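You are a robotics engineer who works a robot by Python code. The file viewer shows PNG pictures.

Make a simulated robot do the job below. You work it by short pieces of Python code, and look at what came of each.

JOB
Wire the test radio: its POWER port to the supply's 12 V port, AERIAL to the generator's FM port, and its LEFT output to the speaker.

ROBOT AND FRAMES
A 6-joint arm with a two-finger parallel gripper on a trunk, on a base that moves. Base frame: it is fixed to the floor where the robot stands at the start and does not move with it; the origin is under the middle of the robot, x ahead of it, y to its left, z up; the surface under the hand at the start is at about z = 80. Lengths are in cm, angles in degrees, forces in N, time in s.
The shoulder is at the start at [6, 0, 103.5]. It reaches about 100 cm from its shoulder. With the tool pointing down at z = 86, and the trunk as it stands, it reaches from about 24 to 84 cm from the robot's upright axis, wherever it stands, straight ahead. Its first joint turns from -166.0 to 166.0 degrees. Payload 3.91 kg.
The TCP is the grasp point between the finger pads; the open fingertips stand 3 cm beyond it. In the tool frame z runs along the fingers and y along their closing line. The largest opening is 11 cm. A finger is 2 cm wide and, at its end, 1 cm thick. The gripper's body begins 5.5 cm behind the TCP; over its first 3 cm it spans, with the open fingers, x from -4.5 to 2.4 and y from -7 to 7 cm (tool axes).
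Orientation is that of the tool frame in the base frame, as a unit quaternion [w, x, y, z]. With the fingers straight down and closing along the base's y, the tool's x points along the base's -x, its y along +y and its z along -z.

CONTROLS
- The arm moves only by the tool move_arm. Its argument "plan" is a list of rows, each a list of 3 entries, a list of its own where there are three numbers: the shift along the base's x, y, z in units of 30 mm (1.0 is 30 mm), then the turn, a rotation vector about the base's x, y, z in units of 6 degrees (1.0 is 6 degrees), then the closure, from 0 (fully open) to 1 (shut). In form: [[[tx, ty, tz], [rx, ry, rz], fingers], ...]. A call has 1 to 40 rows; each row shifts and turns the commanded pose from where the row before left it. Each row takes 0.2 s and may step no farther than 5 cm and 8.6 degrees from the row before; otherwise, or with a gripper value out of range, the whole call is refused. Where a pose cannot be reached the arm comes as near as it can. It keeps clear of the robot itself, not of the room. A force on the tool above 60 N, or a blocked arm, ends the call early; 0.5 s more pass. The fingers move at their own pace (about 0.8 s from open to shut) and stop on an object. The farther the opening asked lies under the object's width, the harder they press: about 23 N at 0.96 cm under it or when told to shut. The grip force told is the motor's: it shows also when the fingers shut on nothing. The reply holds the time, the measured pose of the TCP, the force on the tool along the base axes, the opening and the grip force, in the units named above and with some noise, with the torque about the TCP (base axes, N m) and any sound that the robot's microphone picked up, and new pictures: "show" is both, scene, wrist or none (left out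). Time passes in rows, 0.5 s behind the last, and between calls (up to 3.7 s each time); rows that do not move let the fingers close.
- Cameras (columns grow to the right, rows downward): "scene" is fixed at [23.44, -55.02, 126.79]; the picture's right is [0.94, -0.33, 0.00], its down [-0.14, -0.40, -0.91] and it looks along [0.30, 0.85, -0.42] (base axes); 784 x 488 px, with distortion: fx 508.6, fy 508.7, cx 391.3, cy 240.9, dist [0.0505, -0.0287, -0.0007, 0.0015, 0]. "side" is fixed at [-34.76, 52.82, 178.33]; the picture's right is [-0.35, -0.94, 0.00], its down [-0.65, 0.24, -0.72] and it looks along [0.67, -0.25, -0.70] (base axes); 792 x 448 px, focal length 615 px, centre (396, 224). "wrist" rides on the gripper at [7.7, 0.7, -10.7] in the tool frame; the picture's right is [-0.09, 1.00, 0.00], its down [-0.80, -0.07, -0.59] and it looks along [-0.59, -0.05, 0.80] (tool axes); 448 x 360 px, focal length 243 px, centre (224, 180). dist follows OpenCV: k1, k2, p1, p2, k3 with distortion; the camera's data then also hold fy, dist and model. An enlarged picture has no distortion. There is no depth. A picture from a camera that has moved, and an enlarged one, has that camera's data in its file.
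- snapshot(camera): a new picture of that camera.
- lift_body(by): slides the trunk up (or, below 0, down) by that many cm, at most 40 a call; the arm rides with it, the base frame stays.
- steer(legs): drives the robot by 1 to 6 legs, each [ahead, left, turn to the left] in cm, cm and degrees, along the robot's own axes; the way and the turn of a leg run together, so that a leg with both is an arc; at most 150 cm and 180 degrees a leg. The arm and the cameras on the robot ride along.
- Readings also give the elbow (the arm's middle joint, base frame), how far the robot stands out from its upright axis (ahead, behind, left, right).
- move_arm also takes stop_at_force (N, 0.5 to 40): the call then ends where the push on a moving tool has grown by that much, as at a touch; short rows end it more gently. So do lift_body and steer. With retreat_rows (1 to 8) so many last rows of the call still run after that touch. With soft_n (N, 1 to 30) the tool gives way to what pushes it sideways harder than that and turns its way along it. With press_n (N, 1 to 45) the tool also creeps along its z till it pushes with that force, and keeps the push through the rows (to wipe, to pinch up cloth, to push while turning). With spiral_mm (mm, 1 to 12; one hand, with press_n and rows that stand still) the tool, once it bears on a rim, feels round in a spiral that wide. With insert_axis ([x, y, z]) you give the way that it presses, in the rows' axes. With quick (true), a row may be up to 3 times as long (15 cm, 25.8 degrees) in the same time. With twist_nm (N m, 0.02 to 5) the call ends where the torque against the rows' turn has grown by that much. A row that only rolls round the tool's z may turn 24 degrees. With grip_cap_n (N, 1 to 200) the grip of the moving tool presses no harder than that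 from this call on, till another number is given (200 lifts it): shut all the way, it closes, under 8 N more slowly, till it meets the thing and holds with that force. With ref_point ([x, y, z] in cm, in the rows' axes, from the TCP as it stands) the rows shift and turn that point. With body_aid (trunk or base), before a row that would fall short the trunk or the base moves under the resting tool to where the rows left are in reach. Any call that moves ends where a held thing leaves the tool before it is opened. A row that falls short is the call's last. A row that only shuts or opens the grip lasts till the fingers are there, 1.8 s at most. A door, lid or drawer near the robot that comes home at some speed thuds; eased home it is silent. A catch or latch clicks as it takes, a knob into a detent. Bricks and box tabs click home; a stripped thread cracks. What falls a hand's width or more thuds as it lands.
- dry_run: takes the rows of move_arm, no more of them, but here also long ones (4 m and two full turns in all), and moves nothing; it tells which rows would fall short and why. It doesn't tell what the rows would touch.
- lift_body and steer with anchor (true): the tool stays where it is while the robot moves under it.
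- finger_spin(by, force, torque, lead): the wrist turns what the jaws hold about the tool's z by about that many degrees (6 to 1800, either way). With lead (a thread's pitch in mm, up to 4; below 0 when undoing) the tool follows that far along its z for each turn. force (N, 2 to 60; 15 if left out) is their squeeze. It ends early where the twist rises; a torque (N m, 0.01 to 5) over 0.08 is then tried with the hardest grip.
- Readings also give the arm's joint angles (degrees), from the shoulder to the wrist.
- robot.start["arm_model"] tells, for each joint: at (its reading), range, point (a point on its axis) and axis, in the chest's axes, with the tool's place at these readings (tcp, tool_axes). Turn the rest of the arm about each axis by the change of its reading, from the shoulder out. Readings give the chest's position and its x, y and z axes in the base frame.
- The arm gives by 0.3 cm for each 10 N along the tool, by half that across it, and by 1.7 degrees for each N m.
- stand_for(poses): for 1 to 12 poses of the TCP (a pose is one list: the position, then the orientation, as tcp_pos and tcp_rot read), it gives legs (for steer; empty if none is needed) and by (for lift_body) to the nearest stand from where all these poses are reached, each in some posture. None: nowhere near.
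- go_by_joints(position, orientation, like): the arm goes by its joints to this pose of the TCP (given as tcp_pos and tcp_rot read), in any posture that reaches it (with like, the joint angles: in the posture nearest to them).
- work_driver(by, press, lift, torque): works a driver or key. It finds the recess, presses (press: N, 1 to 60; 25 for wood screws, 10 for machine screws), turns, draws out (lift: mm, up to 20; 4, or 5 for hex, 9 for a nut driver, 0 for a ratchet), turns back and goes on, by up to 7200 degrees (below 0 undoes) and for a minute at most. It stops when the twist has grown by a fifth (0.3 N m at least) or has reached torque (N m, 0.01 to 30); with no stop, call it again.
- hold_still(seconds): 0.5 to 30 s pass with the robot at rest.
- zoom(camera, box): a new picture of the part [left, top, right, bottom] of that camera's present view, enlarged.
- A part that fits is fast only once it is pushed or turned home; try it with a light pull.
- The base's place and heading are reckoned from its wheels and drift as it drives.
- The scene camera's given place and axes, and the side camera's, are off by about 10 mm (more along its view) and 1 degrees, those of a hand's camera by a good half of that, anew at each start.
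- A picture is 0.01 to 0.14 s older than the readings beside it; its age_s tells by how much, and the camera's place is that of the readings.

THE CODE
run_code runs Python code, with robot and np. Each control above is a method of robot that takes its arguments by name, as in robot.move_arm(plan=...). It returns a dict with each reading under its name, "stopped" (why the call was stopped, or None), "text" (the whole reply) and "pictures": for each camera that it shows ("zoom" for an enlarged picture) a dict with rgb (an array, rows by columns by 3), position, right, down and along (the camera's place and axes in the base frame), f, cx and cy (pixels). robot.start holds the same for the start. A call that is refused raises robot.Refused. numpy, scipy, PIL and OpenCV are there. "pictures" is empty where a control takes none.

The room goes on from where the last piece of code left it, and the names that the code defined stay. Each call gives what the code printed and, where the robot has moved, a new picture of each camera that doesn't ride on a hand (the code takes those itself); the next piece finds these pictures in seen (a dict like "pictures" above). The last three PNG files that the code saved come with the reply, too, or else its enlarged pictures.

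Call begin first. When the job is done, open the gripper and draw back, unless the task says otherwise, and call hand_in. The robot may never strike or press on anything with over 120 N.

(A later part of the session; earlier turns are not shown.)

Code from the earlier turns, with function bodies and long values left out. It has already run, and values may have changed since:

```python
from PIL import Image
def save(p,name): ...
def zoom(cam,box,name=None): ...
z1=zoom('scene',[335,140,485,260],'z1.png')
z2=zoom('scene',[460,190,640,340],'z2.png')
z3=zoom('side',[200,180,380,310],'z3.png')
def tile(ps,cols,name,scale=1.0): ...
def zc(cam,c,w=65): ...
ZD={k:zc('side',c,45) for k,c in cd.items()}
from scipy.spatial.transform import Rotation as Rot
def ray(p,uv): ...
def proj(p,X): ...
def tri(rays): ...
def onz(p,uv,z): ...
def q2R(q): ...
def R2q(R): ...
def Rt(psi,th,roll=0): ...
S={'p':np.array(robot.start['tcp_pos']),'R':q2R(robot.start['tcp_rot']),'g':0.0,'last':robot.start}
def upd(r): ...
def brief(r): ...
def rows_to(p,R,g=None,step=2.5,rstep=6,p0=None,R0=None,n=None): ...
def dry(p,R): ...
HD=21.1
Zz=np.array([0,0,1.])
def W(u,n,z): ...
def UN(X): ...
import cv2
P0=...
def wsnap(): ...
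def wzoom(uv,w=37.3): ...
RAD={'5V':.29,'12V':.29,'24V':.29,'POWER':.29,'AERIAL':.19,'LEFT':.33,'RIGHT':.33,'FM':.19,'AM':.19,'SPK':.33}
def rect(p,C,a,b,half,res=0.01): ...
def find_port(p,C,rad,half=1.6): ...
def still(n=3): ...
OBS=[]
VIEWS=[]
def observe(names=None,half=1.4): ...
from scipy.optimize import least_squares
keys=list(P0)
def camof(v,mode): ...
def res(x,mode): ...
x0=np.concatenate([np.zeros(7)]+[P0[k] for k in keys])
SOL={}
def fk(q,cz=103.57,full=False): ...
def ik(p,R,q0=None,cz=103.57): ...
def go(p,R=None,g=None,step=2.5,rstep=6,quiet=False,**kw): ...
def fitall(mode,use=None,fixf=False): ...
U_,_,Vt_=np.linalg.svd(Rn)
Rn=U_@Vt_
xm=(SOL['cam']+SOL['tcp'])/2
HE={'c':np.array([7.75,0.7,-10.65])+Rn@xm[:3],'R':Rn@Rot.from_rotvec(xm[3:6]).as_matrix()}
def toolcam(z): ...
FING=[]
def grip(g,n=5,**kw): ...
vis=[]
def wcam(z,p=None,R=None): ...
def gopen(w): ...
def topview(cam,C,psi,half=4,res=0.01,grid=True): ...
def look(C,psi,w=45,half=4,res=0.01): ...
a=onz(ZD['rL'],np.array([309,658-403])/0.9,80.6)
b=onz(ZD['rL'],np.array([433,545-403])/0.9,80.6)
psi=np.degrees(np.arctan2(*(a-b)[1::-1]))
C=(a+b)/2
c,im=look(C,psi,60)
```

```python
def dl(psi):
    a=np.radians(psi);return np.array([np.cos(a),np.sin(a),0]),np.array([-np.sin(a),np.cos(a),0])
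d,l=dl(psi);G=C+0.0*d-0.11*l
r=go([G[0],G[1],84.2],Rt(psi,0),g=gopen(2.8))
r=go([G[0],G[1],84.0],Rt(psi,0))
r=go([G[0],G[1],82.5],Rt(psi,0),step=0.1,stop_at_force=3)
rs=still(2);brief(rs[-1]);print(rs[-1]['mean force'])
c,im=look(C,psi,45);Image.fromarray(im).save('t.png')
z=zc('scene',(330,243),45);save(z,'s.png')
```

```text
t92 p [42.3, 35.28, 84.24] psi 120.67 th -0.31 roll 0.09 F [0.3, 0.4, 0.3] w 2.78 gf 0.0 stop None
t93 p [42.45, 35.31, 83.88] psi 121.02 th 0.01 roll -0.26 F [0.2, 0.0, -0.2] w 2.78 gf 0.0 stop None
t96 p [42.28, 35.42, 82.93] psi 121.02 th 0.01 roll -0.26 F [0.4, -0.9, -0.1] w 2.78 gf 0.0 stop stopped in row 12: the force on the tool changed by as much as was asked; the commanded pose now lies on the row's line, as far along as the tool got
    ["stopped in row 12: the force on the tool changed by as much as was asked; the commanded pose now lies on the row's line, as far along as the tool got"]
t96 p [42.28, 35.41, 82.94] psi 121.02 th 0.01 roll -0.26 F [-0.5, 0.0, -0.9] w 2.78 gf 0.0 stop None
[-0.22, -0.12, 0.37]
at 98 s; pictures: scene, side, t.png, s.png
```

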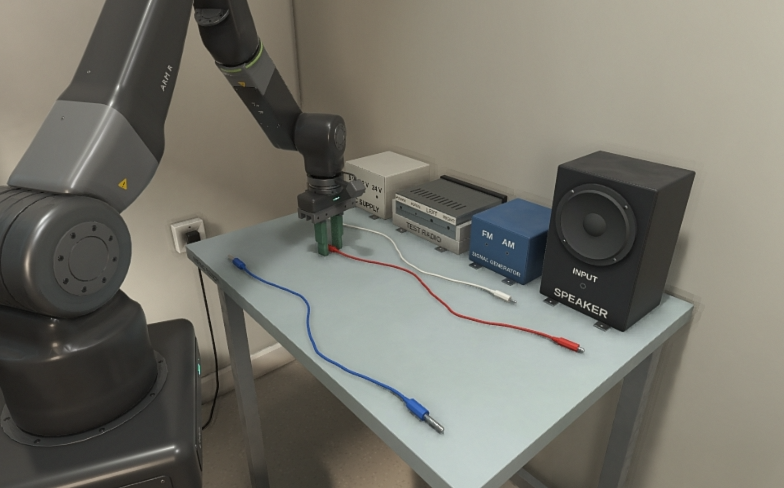

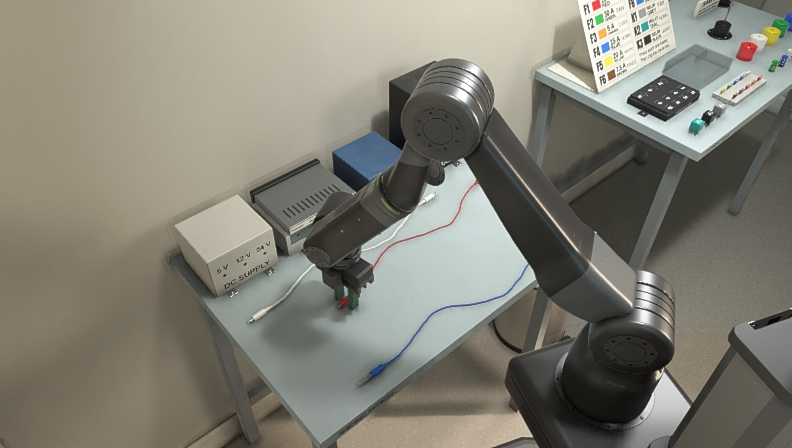

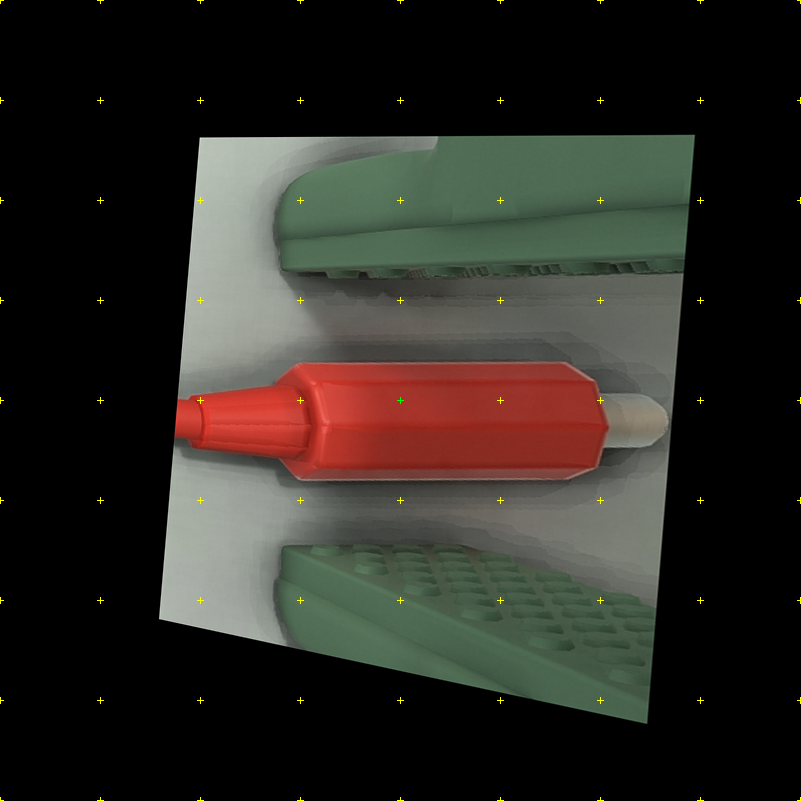

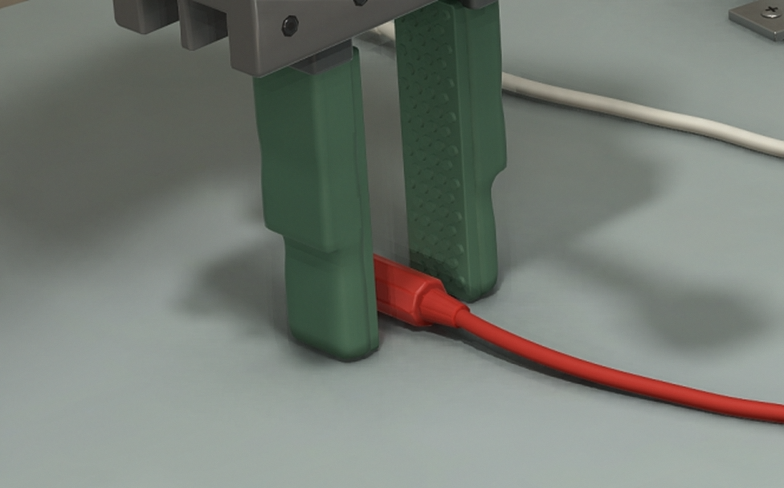

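```python
def rel(dp,rv=(0,0,0),n=None,g=None,quiet=False,**kw):
    if g is not None: S['g']=g
    dp=np.asarray(dp,float);rv=np.asarray(rv,float)
    if n is None: n=max(1,int(np.ceil(max(np.linalg.norm(dp)/1.5,np.linalg.norm(rv)/4))))
    r=upd(robot.move_arm(plan=[[list(map(float,dp/n/3)),list(map(float,rv/n/6)),float(S['g'])]]*n,**kw))
    extra=[l for l in r['text'].split('\n') if not any(l.startswith(s) for s in ['t:','tcp_','contact_force','wrist_torque','gripper_width','finger_force','joint angles','elbow','joints allow','trunk travel','robot x','stands out','chest','stopped'])]
    if not quiet or extra: brief(r)
    if extra: print('   ',extra)
    return r
r=rel(-0.1*l+[0,0,0.08])
r=grip(gopen(1.6),3);r=grip(1.0,5)
rs=still(2);print(rs[-1]['mean force'])
def inhand(name='w.png',up=2):
    still(2);p=wsnap();z=wzoom(proj(toolcam(p),[-0.8,0,2.3]),37.3)
    im=cv2.resize(np.asarray(z['rgb']).astype(np.uint8),None,fx=up,fy=up,interpolation=cv2.INTER_CUBIC)
    if name: Image.fromarray(im).save(name)
    return z
z0=inhand('w0.png')
r=rel([0,0,5],n=5)
z1_=inhand('w1.png')
```

```text
t98 p [42.45, 35.44, 83.1] psi 121.02 th 0.01 roll -0.26 F [-0.1, -0.9, 0.3] w 2.78 gf 0.1 stop None
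t99 p [42.45, 35.43, 83.12] psi 121.02 th 0.11 roll -0.20 F [0.4, -0.5, -0.2] w 1.55 gf 0.0 stop None
t101 p [42.26, 35.34, 83.14] psi 121.02 th -0.04 roll -0.16 F [0.3, 0.2, 0.2] w 1.05 gf 23.0 stop None
[-0.26, -0.36, -0.06]
t104 p [42.4, 35.29, 88.13] psi 121.02 th 0.11 roll -0.20 F [-0.1, 0.1, 0.2] w 1.05 gf 22.8 stop None
at 105 s; pictures: scene, side, w0.png, w1.png
```

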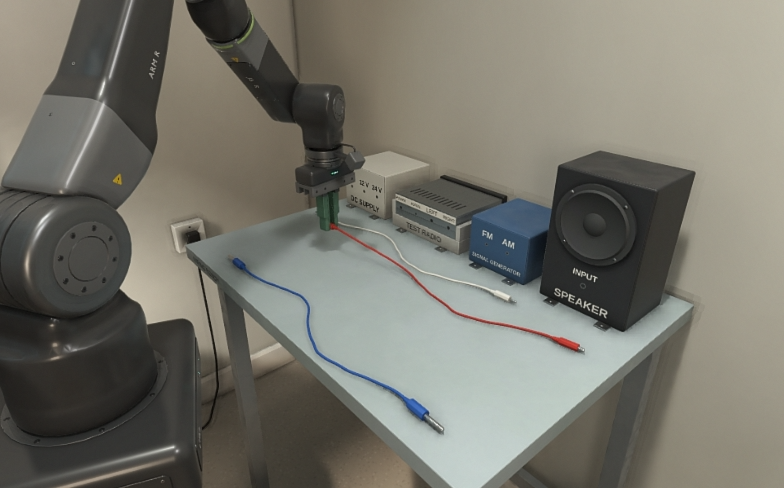

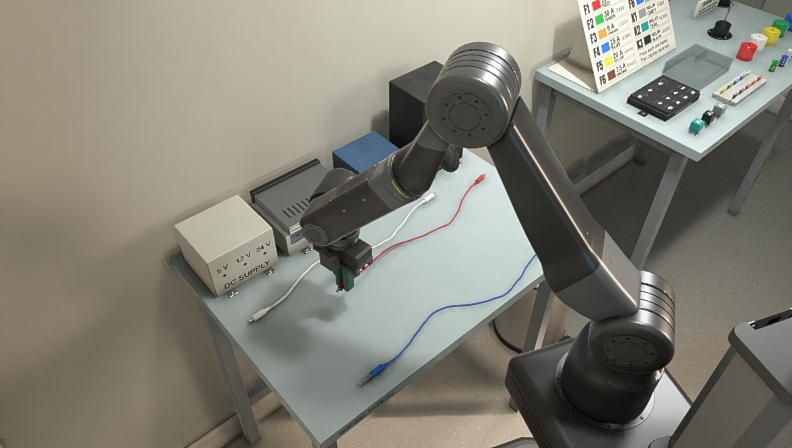

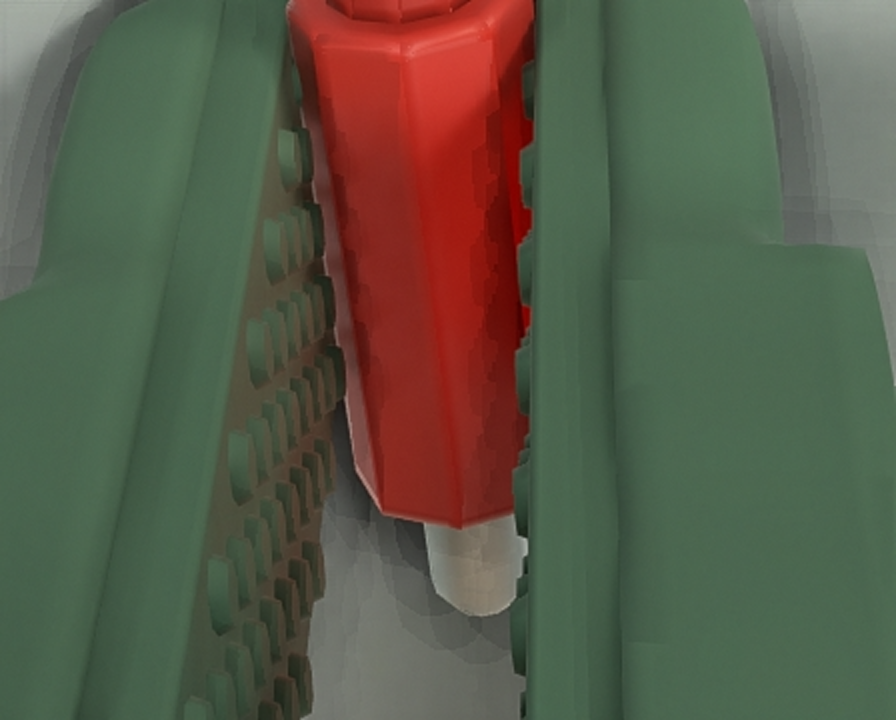

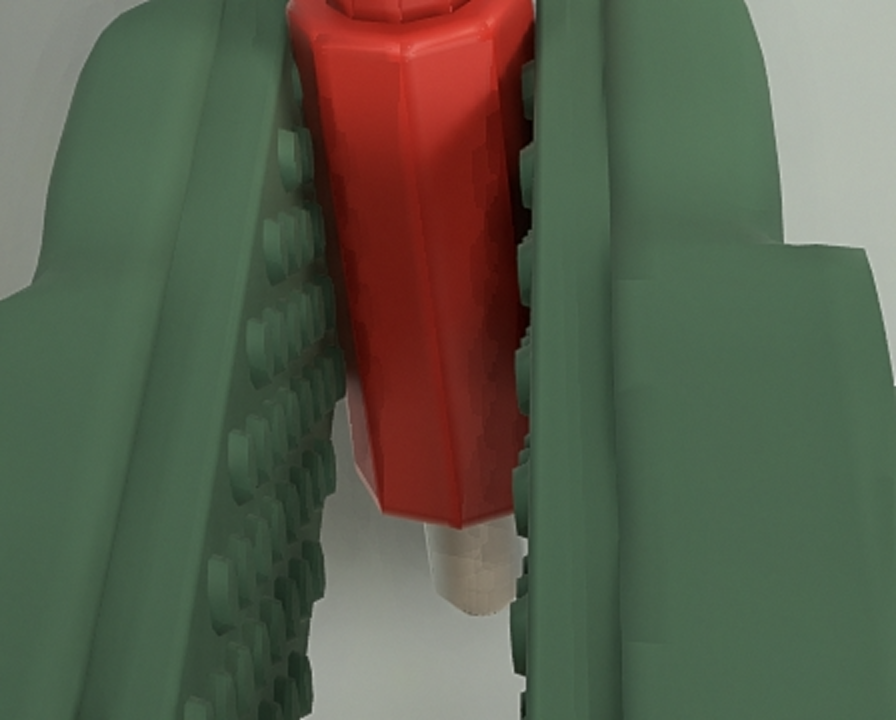

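```python
t,_=tri([ray(z1,(289,150)),ray(z3,(334,167))]);b,_=tri([ray(z1,(291,323)),ray(z3,(355,283))]);print('supply',t,b,t-b)
t,_=tri([ray(z1,(334,218)),ray(z3,(396,167))]);print('radio top',t)
o,dd=ray(z2,(329,157));o2,dd2=ray(z2,(307,311));B=o2+dd2*(81.3-o2[2])/dd2[2];T=o+dd*np.linalg.norm((B-o)[:2])/np.linalg.norm(dd[:2]);print('gen',B,T)
PL={'r':dict(rp=0.275,Lp=0.95,rb=0.6,Lb=2.8),'w':dict(rp=0.175,Lp=1.4,rb=0.6,Lb=2.8),'b':dict(rp=0.3175,Lp=3.0,rb=0.8,Lb=3.0)}
def circ(C,a,b,r,n=40,ph=0):
    t=np.linspace(0,2*np.pi,n+1)+ph;return C+r*(np.cos(t)[:,None]*a+np.sin(t)[:,None]*b)
def drawplug(im,cam,tip,ax,col,up=2,roll=0):
    m=PL[col];ax=ax/np.linalg.norm(ax)
    ref=np.array([0,0,1.]);a=np.cross(ref,ax);a/=np.linalg.norm(a);b=np.cross(ax,a)
    def pl(P,c): cv2.polylines(im,[np.int32((proj(cam,P)*up-0.5)*16)],False,c,1,cv2.LINE_AA,4)
    pl(circ(tip-ax*m['Lp'],a,b,m['rb'],8,np.radians(roll)),(0,255,255))
    pl(circ(tip-ax*(m['Lp']+m['Lb']),a,b,m['rb'],8,np.radians(roll)),(0,255,255))
    pl(circ(tip-ax*m['rp']*0.6,a,b,m['rp']),(255,255,0))
    pl(circ(tip,a,b,m['rp']*0.45),(255,255,0))
    pl(np.array([tip,tip-ax*(m['Lp']+m['Lb']+1)]),(255,0,255))
def upim(z,up=2): return cv2.resize(np.asarray(z['rgb']).astype(np.uint8),None,fx=up,fy=up,interpolation=cv2.INTER_CUBIC)
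im=upim(z1_);drawplug(im,toolcam(z1_),np.array([-2.6,0,2.6]),np.array([-1.,0,0]),'r');Image.fromarray(im).save('w1.png')
```

```text
supply [56.877 45.81  91.991] [56.958 45.947 81.925] [-0.081 -0.137 10.066]
radio top [58.195 42.115 89.341]
gen [71.56  11.494 81.3  ] [71.669 11.415 90.564]
at 105 s; pictures: w1.png
```

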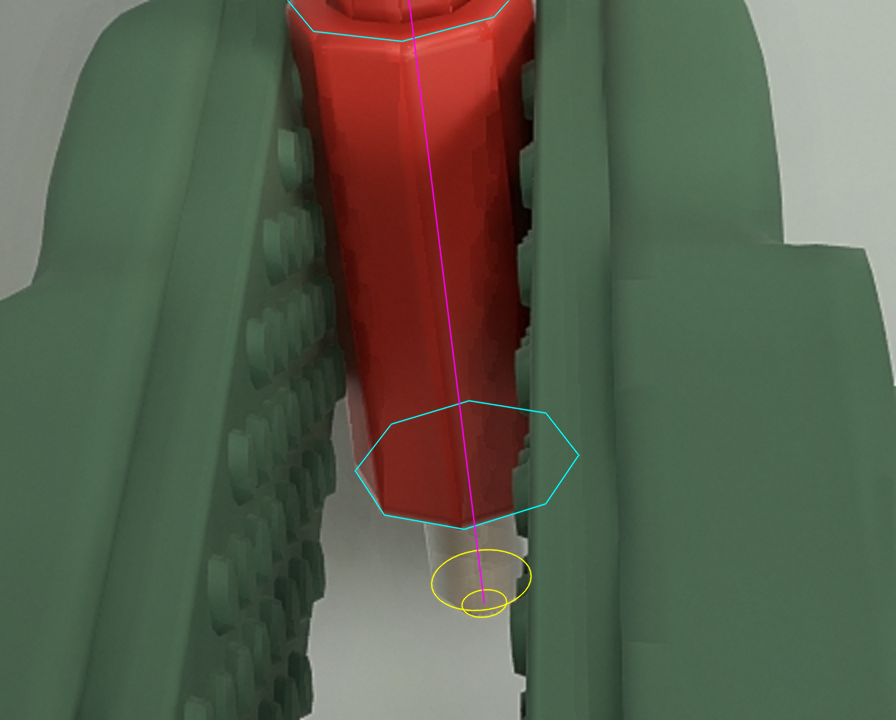

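```python
HF=21.3
Nf,Lf=dl(HF)
TIP=np.array([-2.6,0,2.6]);AX=np.array([-1.,0,0])
def tcp_for(tipw,R): return np.asarray(tipw)-R@TIP
R0=Rt(HF,0)
r=go(W(-8,-14,90),Rt(70,0),step=1.5,rstep=5)
r=go(tcp_for(P0['12V']-5*Nf+[0,0,1],R0),R0,step=1.5,rstep=5)
r=go(tcp_for(P0['12V']-1.2*Nf,R0),R0,step=0.8,stop_at_force=5)
def portview(k,col,tipd=None,side=False):
    still(2);p=wsnap();z=wzoom(proj(toolcam(p),TIP+AX*0.2),37.3)
    im=upim(z,3);tc=toolcam(z);drawplug(im,tc,TIP,AX,col,3)
    wc=wcam(z)
    cv2.polylines(im,[np.int32((proj(wc,circ(P0[k],Lf,Zz,RAD[k]+0.035))*3-0.5)*16)],False,(0,255,0),1,cv2.LINE_AA,4)
    Image.fromarray(im[240:900,330:1030]).save('w.png')
    s0=robot.snapshot(camera='scene')['pictures']['scene']
    zs=zc('scene',proj(s0,P0[k]+[0,0,1.4]-Nf*1.2),30);save(zs,'s.png')
    tw=S['p']+S['R']@TIP;e=tw-P0[k];print('tip-port: left %.3f along %.3f up %.3f'%(e@Lf,e@Nf,e[2]))
    return z,zs
zw,zs=portview('12V','r')
```

```text
t108 p [42.81, 43.18, 90.05] psi 70.05 th -0.15 roll 0.38 F [-0.3, 0.2, -0.3] w 1.05 gf 23.1 stop None
t110 p [47.68, 49.99, 88.41] psi 21.43 th 0.16 roll -0.38 F [-0.1, 1.1, -0.1] w 1.05 gf 23.0 stop None
t112 p [51.15, 51.52, 87.74] psi 21.09 th 0.25 roll 0.07 F [0.7, 0.1, -0.3] w 1.05 gf 22.7 stop None
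tip-port: left 0.063 along -1.186 up 0.146
at 113 s; pictures: scene, side, w.png, s.png
```

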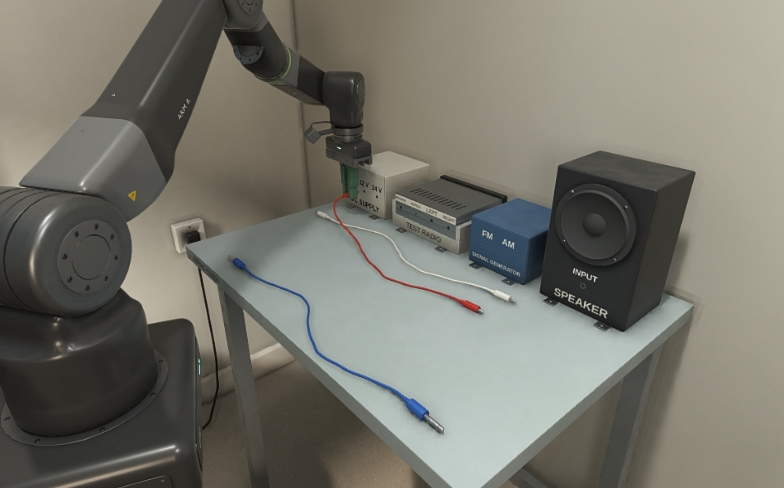

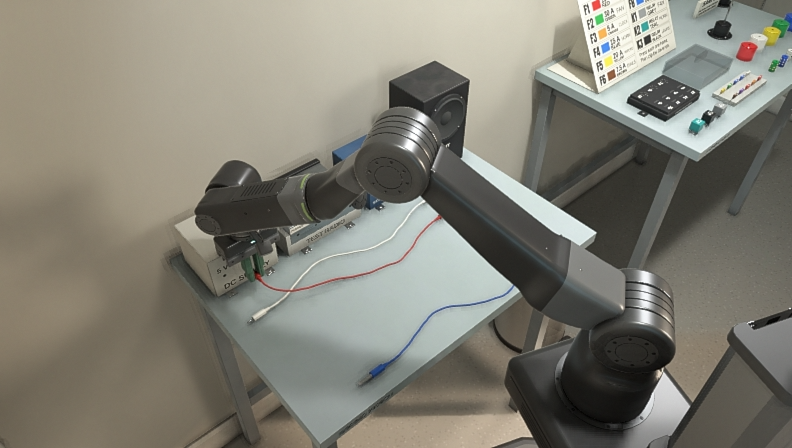

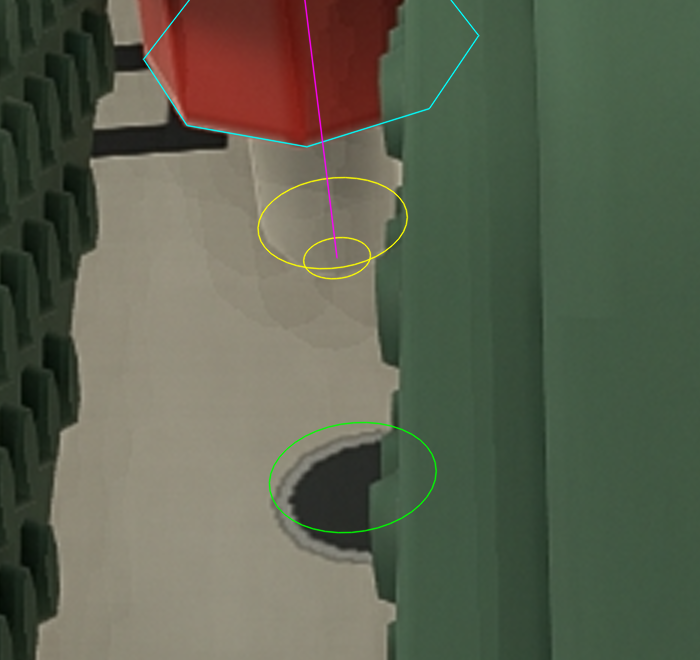

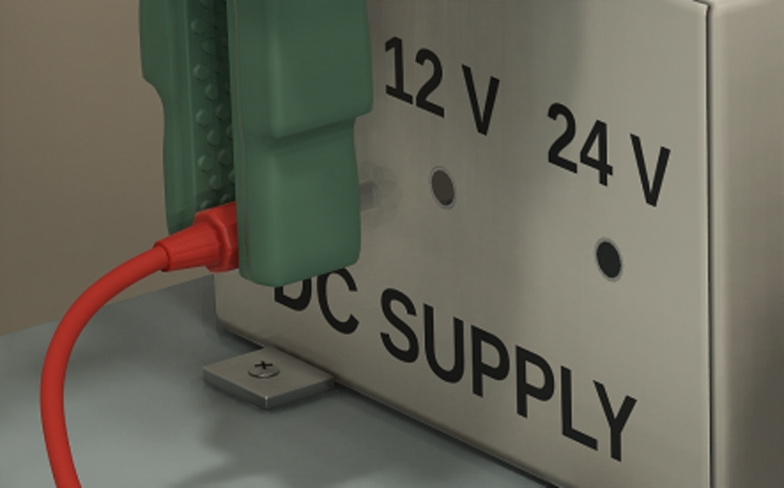

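```python
r=rel(0.9*Nf+[0,0,-0.08],n=9,stop_at_force=3)
zw,zs=portview('12V','r')
```

```text
t115 p [51.89, 51.8, 87.49] psi 21.09 th 0.25 roll 0.07 F [-0.5, -0.1, -0.7] w 1.05 gf 23.3 stop None
tip-port: left 0.040 along -0.369 up -0.089
at 116 s; pictures: scene, side, w.png, s.png
```

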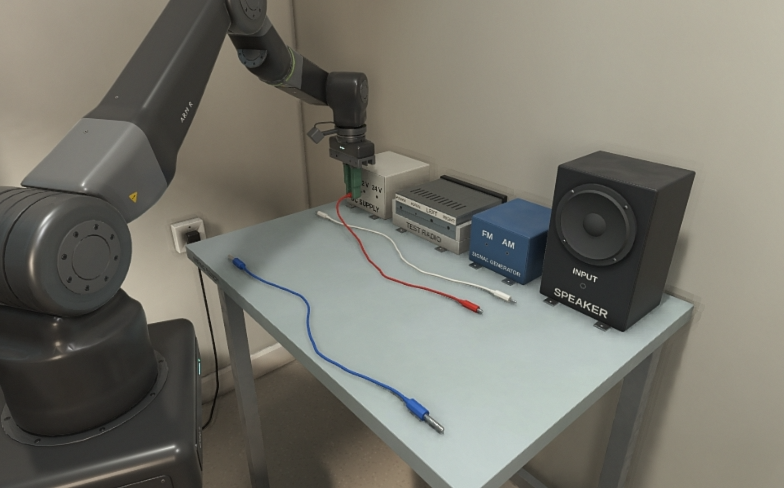

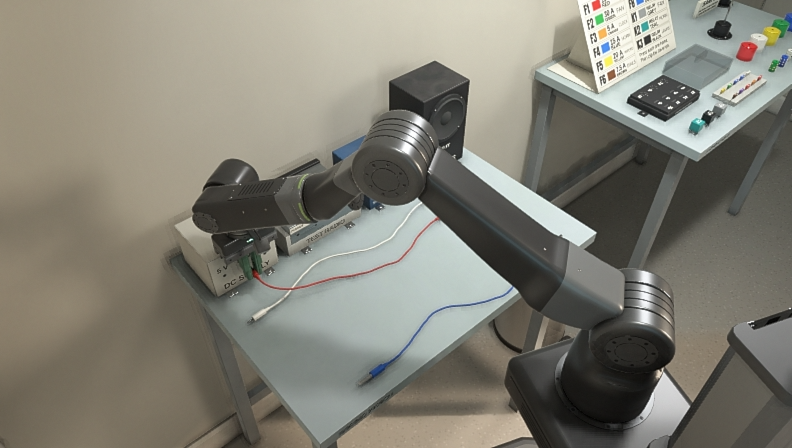

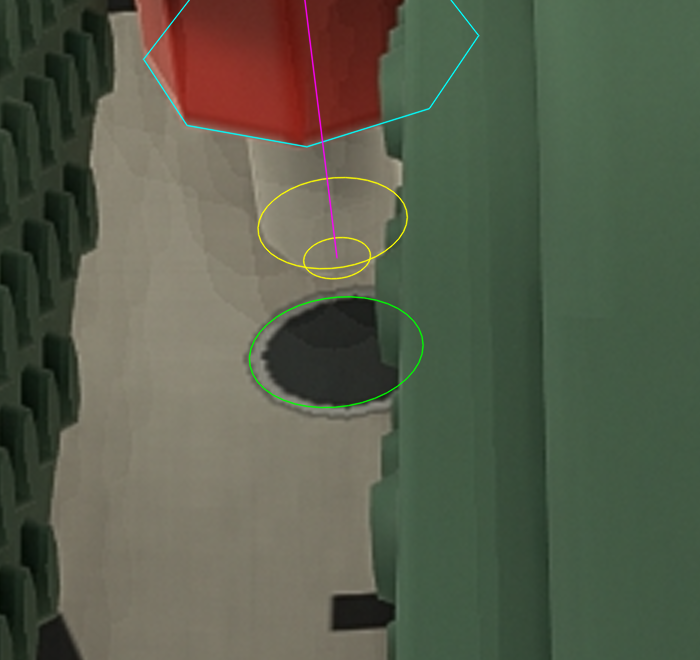

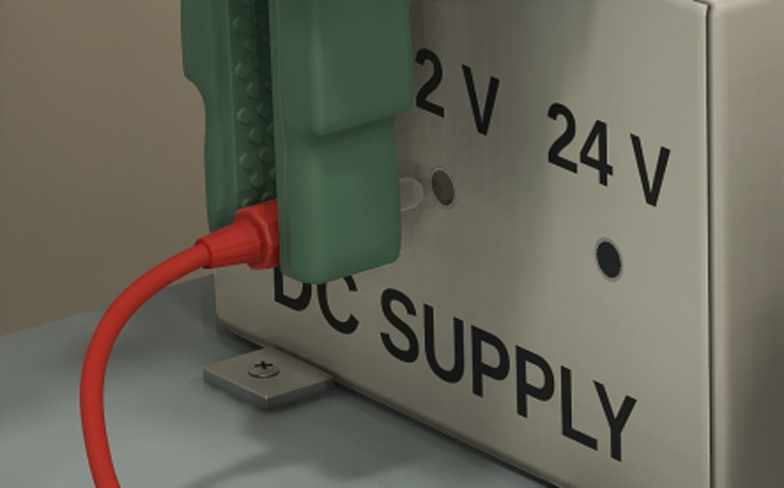

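```python
def F(n=1):
    r=robot.hold_still(seconds=0.6);upd(r);f=np.array(r['mean force']);return np.array([f@Lf,f@Nf,f[2]])
def status(k):
    f=F();tw=S['p']+S['R']@TIP;e=tw-P0[k];print('   tip left %.2f along %.2f up %.2f | F left %.1f along %.1f up %.1f'%(e@Lf,e@Nf,e[2],*f),'w',S['last']['gripper_width']);return e@Nf,f
for i in range(4):
    r=rel(0.3*Nf,n=4,stop_at_force=6,quiet=True);a,f=status('12V')
    if r['stopped']: print(r['stopped']);break
zw,zs=portview('12V','r')
```

```text
tip left 0.13 along -0.20 up -0.04 | F left -0.3 along -0.1 up -0.6 w 1.05
   tip left 0.09 along 0.28 up -0.08 | F left -0.9 along -1.6 up -0.6 w 1.05
   tip left 0.01 along 0.46 up -0.10 | F left -1.5 along -4.3 up 1.0 w 1.05
   tip left 0.01 along 0.59 up -0.15 | F left -2.0 along -7.2 up 1.9 w 1.05
tip-port: left 0.006 along 0.585 up -0.147
at 124 s; pictures: scene, side, w.png, s.png
```

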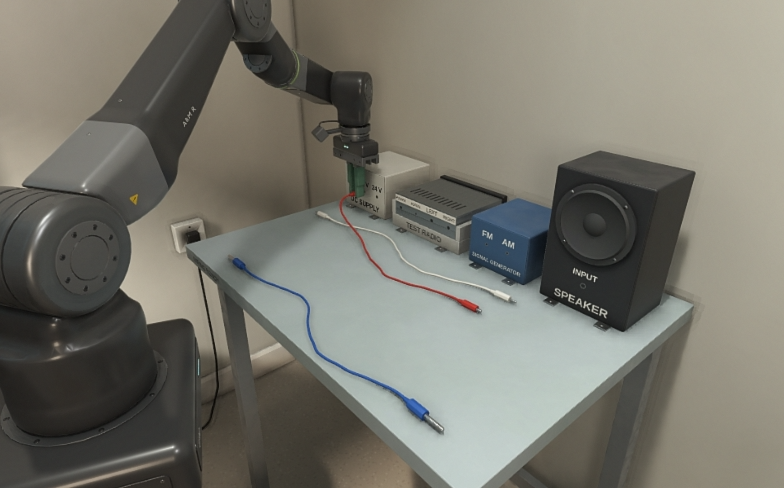

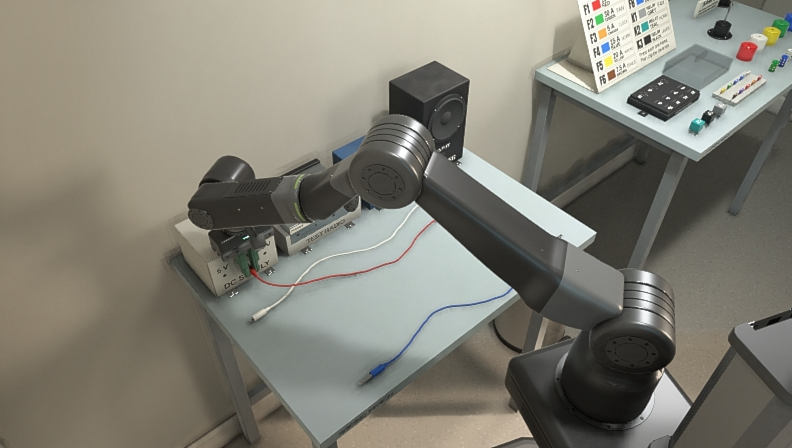

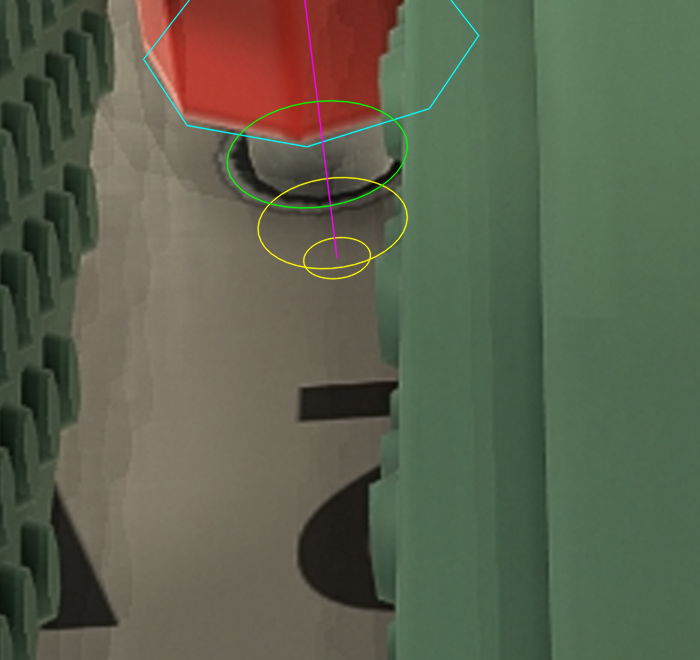

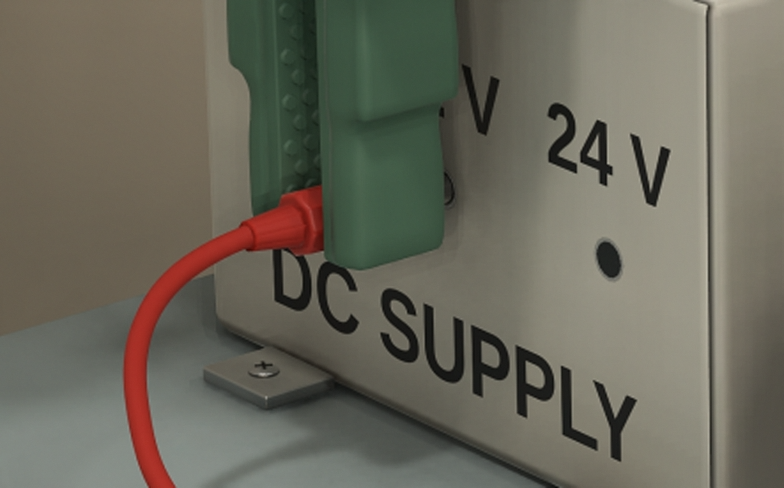

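```python
def push(k,steps,ds=0.15,fmax=16,f=None,gain=0.025):
    if f is None: f=F()
    for i in range(steps):
        corr=np.clip(f[0]*gain,-.06,.06)*Lf*(abs(f[0])>0.8)+np.clip(f[2]*gain,-.06,.06)*Zz*(abs(f[2])>0.8)
        r=rel(ds*Nf+corr,n=2,quiet=True);a,f=status(k)
        if r['stopped'] or -f[1]>fmax: break
    return f
f=push('12V',8,fmax=15)
zw,zs=portview('12V','r')
```

```text
tip left 0.07 along 0.61 up -0.08 | F left -1.9 along -10.7 up -0.5 w 1.05
   tip left -0.09 along 0.96 up -0.06 | F left -0.8 along -8.9 up -1.2 w 1.05
   tip left 0.10 along 0.99 up 0.00 | F left -0.8 along -9.0 up 0.7 w 1.05
t129 p [53.25, 52.39, 87.48] psi 21.09 th -0.36 roll -0.05 F [-7.8, -4.6, 0.7] w 1.05 gf 22.5 stop None
    ['heard: snap']
   tip left 0.09 along 1.10 up -0.15 | F left -0.9 along -9.3 up 0.6 w 1.05
   tip left 0.09 along 1.10 up -0.15 | F left -2.0 along -14.4 up 1.6 w 1.05
   tip left 0.09 along 1.09 up -0.14 | F left -0.8 along -16.1 up -0.1 w 1.05
tip-port: left 0.091 along 1.101 up -0.143
at 132 s; pictures: scene, side, w.png, s.png
```

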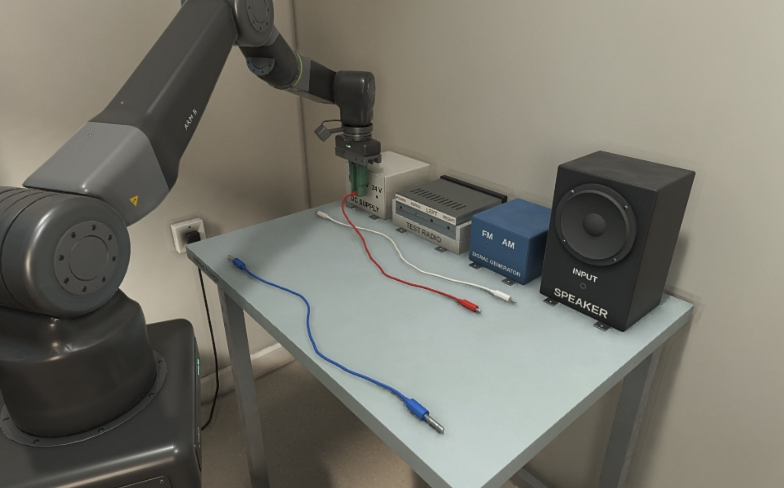

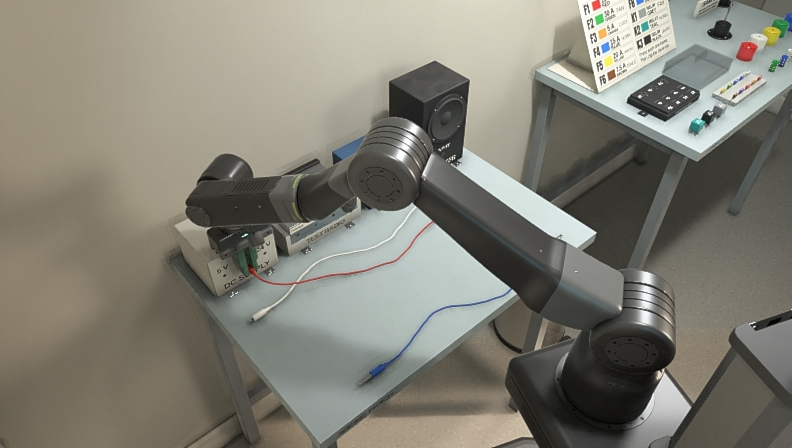

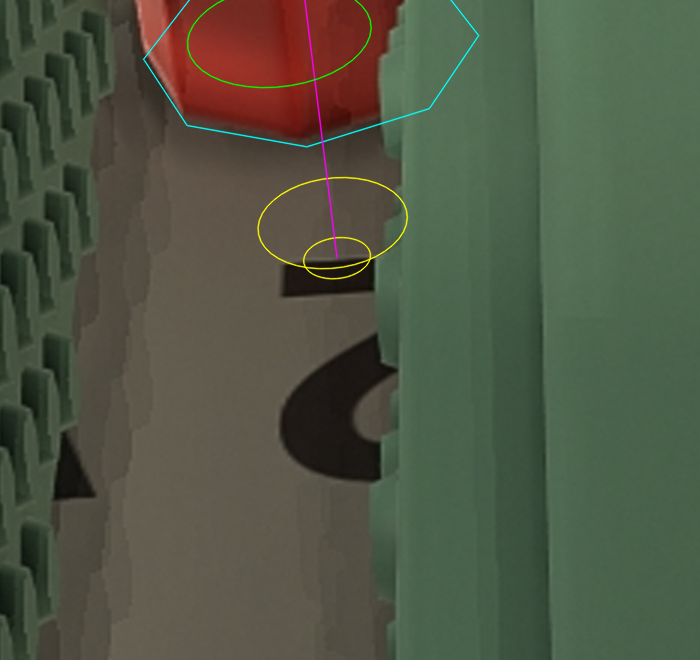

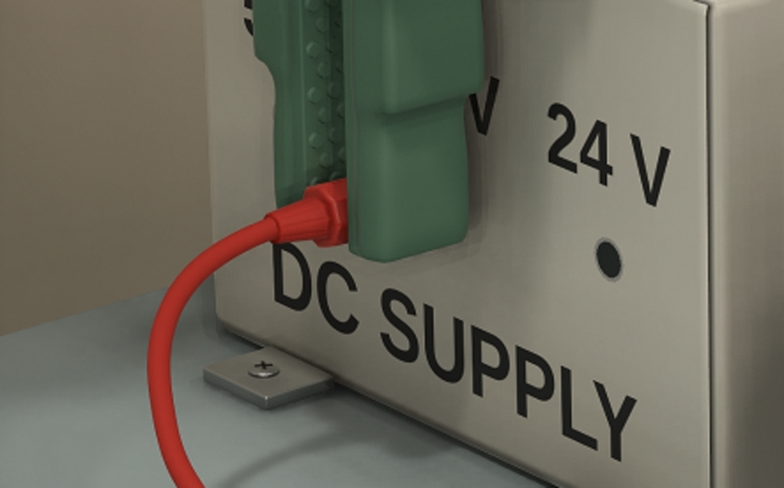

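```python
def relax(k,target=1.5):
    f=F()
    for i in range(10):
        if f[1]>target-0.6: break
        ds=np.clip((target-f[1])*0.02,0.04,0.25)
        corr=np.clip(f[0]*.02,-.05,.05)*Lf*(abs(f[0])>0.8)+np.clip(f[2]*.02,-.05,.05)*Zz*(abs(f[2])>0.8)
        rel(-ds*Nf+corr,n=2,quiet=True);a,f=status(k)
    return f
f=relax('12V',2.0)
rel(0.07*Nf,n=1,quiet=True);status('12V')
grip(gopen(2.6),5)
r=rel(-0.3*Nf+[0,0,3],n=6,stop_at_force=5)
r=rel(-3*Nf+[0,0,5],n=5)
s0=robot.snapshot(camera='scene')['pictures']['scene']
save(zc('scene',proj(s0,P0['12V']+[0,0,1.4]-Nf*1.2),30),'s.png')
```

```text
tip left 0.09 along 1.10 up -0.14 | F left -0.9 along -10.9 up -0.8 w 1.05
   tip left 0.09 along 1.10 up -0.14 | F left 1.3 along -3.7 up -1.6 w 1.05
   tip left 0.08 along 1.10 up -0.13 | F left 2.6 along 0.6 up -2.2 w 1.05
   tip left 0.09 along 1.10 up -0.14 | F left 1.5 along -1.7 up 0.2 w 1.05
   tip left 0.08 along 1.09 up -0.14 | F left 1.6 along 1.7 up 0.3 w 1.05
   tip left 0.08 along 1.09 up -0.15 | F left -0.5 along 1.3 up 0.2 w 1.05
t142 p [53.13, 52.37, 87.49] psi 20.98 th -0.02 roll -0.11 F [0.1, 0.1, 0.7] w 2.57 gf 0.0 stop None
t143 p [52.87, 52.19, 90.41] psi 20.98 th -0.02 roll -0.11 F [0.2, 0.0, -0.2] w 2.57 gf 0.0 stop None
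t145 p [50.23, 51.15, 95.46] psi 20.98 th -0.02 roll -0.11 F [0.8, -0.1, -0.3] w 2.57 gf 0.0 stop None
at 145 s; pictures: scene, side, s.png
```

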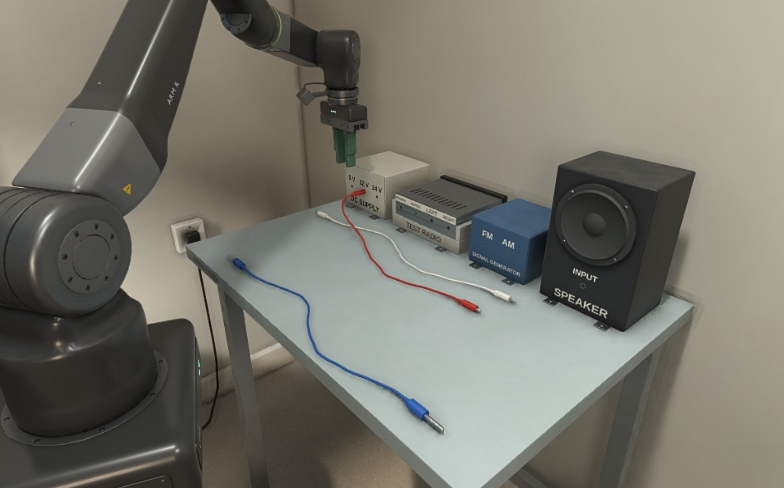

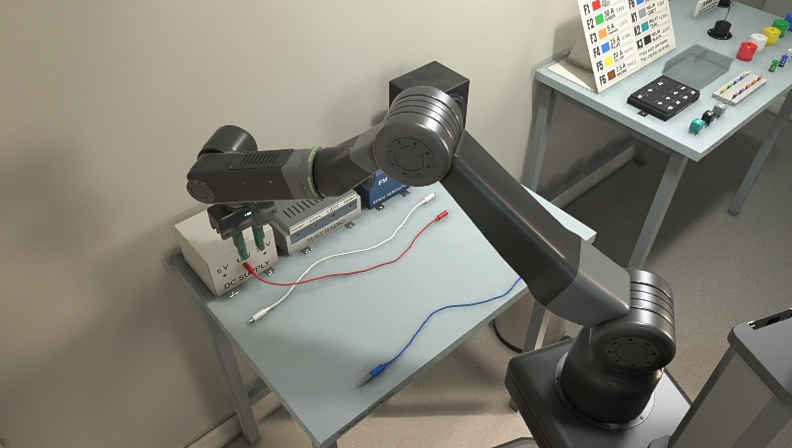

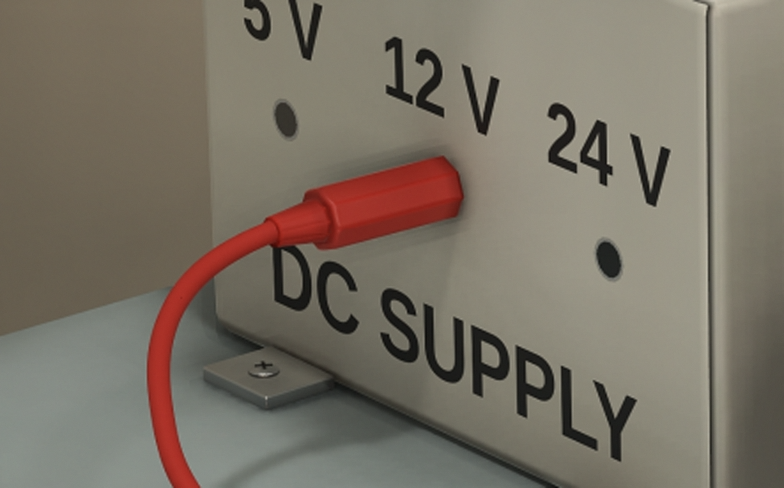

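```python
sd=seen['side']
a=onz(sd,(448,211.5),80.6);b=onz(sd,(435,220),80.6)
psi=np.degrees(np.arctan2(*(a-b)[1::-1]));C=(a+b)/2;print(psi,C,UN(C),np.linalg.norm(a-b))
r=go(W(10,-16,97),Rt(-20,0))
r=go([C[0],C[1],96],Rt(psi,0),g=gopen(4.5))
r=go([C[0],C[1],87],Rt(psi,0),step=1.5)
c,im=look(C,psi,60);Image.fromarray(im).save('t.png')
```

```text
-68.05633230892586 [58.463  7.3   80.6  ] [ 30.961 -12.265  80.6  ] 4.253510090085653
t148 p [47.45, 25.46, 97.13] psi -19.70 th -0.08 roll 0.45 F [0.3, 0.2, -0.3] w 2.57 gf 0.0 stop None
t150 p [58.26, 7.34, 96.05] psi -68.40 th 0.22 roll -0.13 F [0.2, 1.0, -0.5] w 4.45 gf 0.0 stop None
t152 p [58.53, 7.22, 86.96] psi -67.73 th -0.13 roll 0.19 F [0.9, 1.0, 0.7] w 4.45 gf 0.1 stop None
at 153 s; pictures: scene, side, t.png
```

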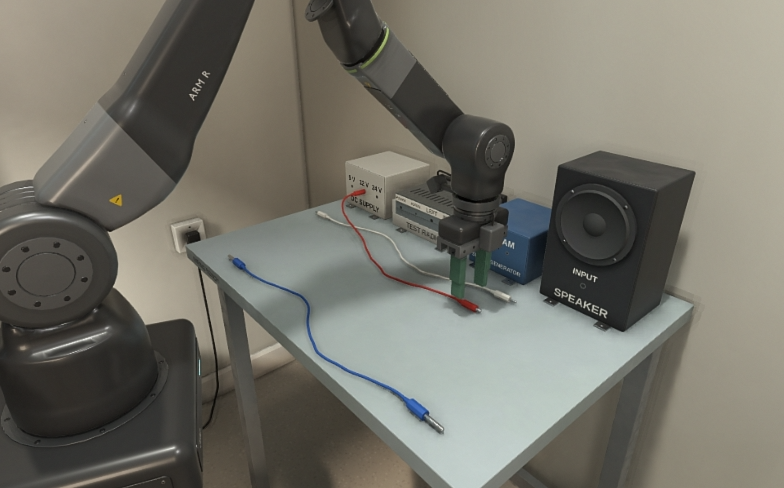

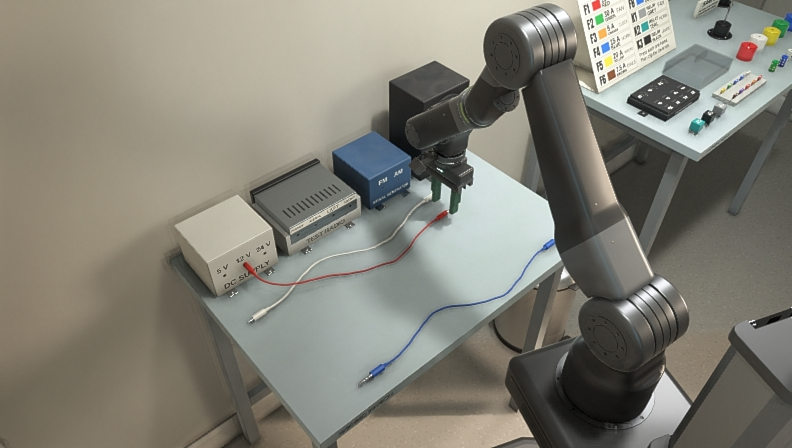

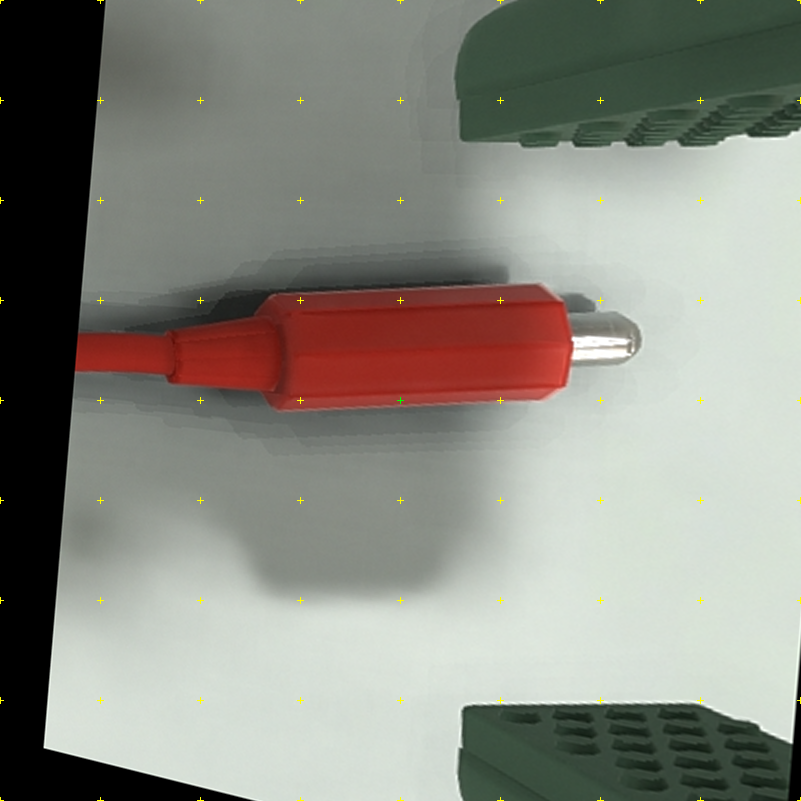

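```python
def frompx(C,psi,tp,rp,half=4,res=0.01):
    d,l=dl(psi)
    f=lambda q:C+d*(q[0]*res-half)+l*(half-q[1]*res)
    T=f(tp);B=f(rp);v=T-B
    return T,np.degrees(np.arctan2(v[1],v[0]))
def descend(T,psi,back,w=2.8):
    d,l=dl(psi);G=T-d*back
    go([G[0],G[1],85],Rt(psi,0),g=gopen(w),step=1)
    go([G[0],G[1],83.7],Rt(psi,0),step=0.5,stop_at_force=4)
    r=rel([0,0,-1.2],n=12,stop_at_force=3);print(r['stopped'],F())
    r=rel([0,0,0.1])
    c,im=look(G*[1,1,0]+[0,0,T[2]],psi,55);Image.fromarray(im).save('t.png')
    return G
T,psi2=frompx(C,psi,(641,338),(172,356.5));print(T,psi2)
G=descend(T,psi2,2.6)
```

```text
[59.938  5.296 80.6  ] -65.79743534405834
t154 p [58.98, 7.72, 85.04] psi -66.08 th 0.25 roll -0.38 F [-0.2, 0.1, 0.5] w 2.79 gf 0.1 stop None
t155 p [58.72, 7.68, 83.94] psi -65.66 th -0.25 roll -0.03 F [-1.1, -0.4, -0.2] w 2.79 gf 0.0 stop None
t157 p [58.79, 7.56, 83.1] psi -65.66 th -0.25 roll -0.03 F [0.3, -0.3, 0.9] w 2.79 gf 0.1 stop stopped in row 11: the force on the tool changed by as much as was asked; the commanded pose now lies on the row's line, as far along as the tool got
stopped in row 11: the force on the tool changed by as much as was asked; the commanded pose now lies on the row's line, as far along as the tool got [0.225 0.056 0.06 ]
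t158 p [58.79, 7.56, 83.11] psi -65.66 th -0.25 roll -0.03 F [0.7, -0.2, 0.2] w 2.79 gf 0.2 stop None
at 159 s; pictures: scene, side, t.png
```

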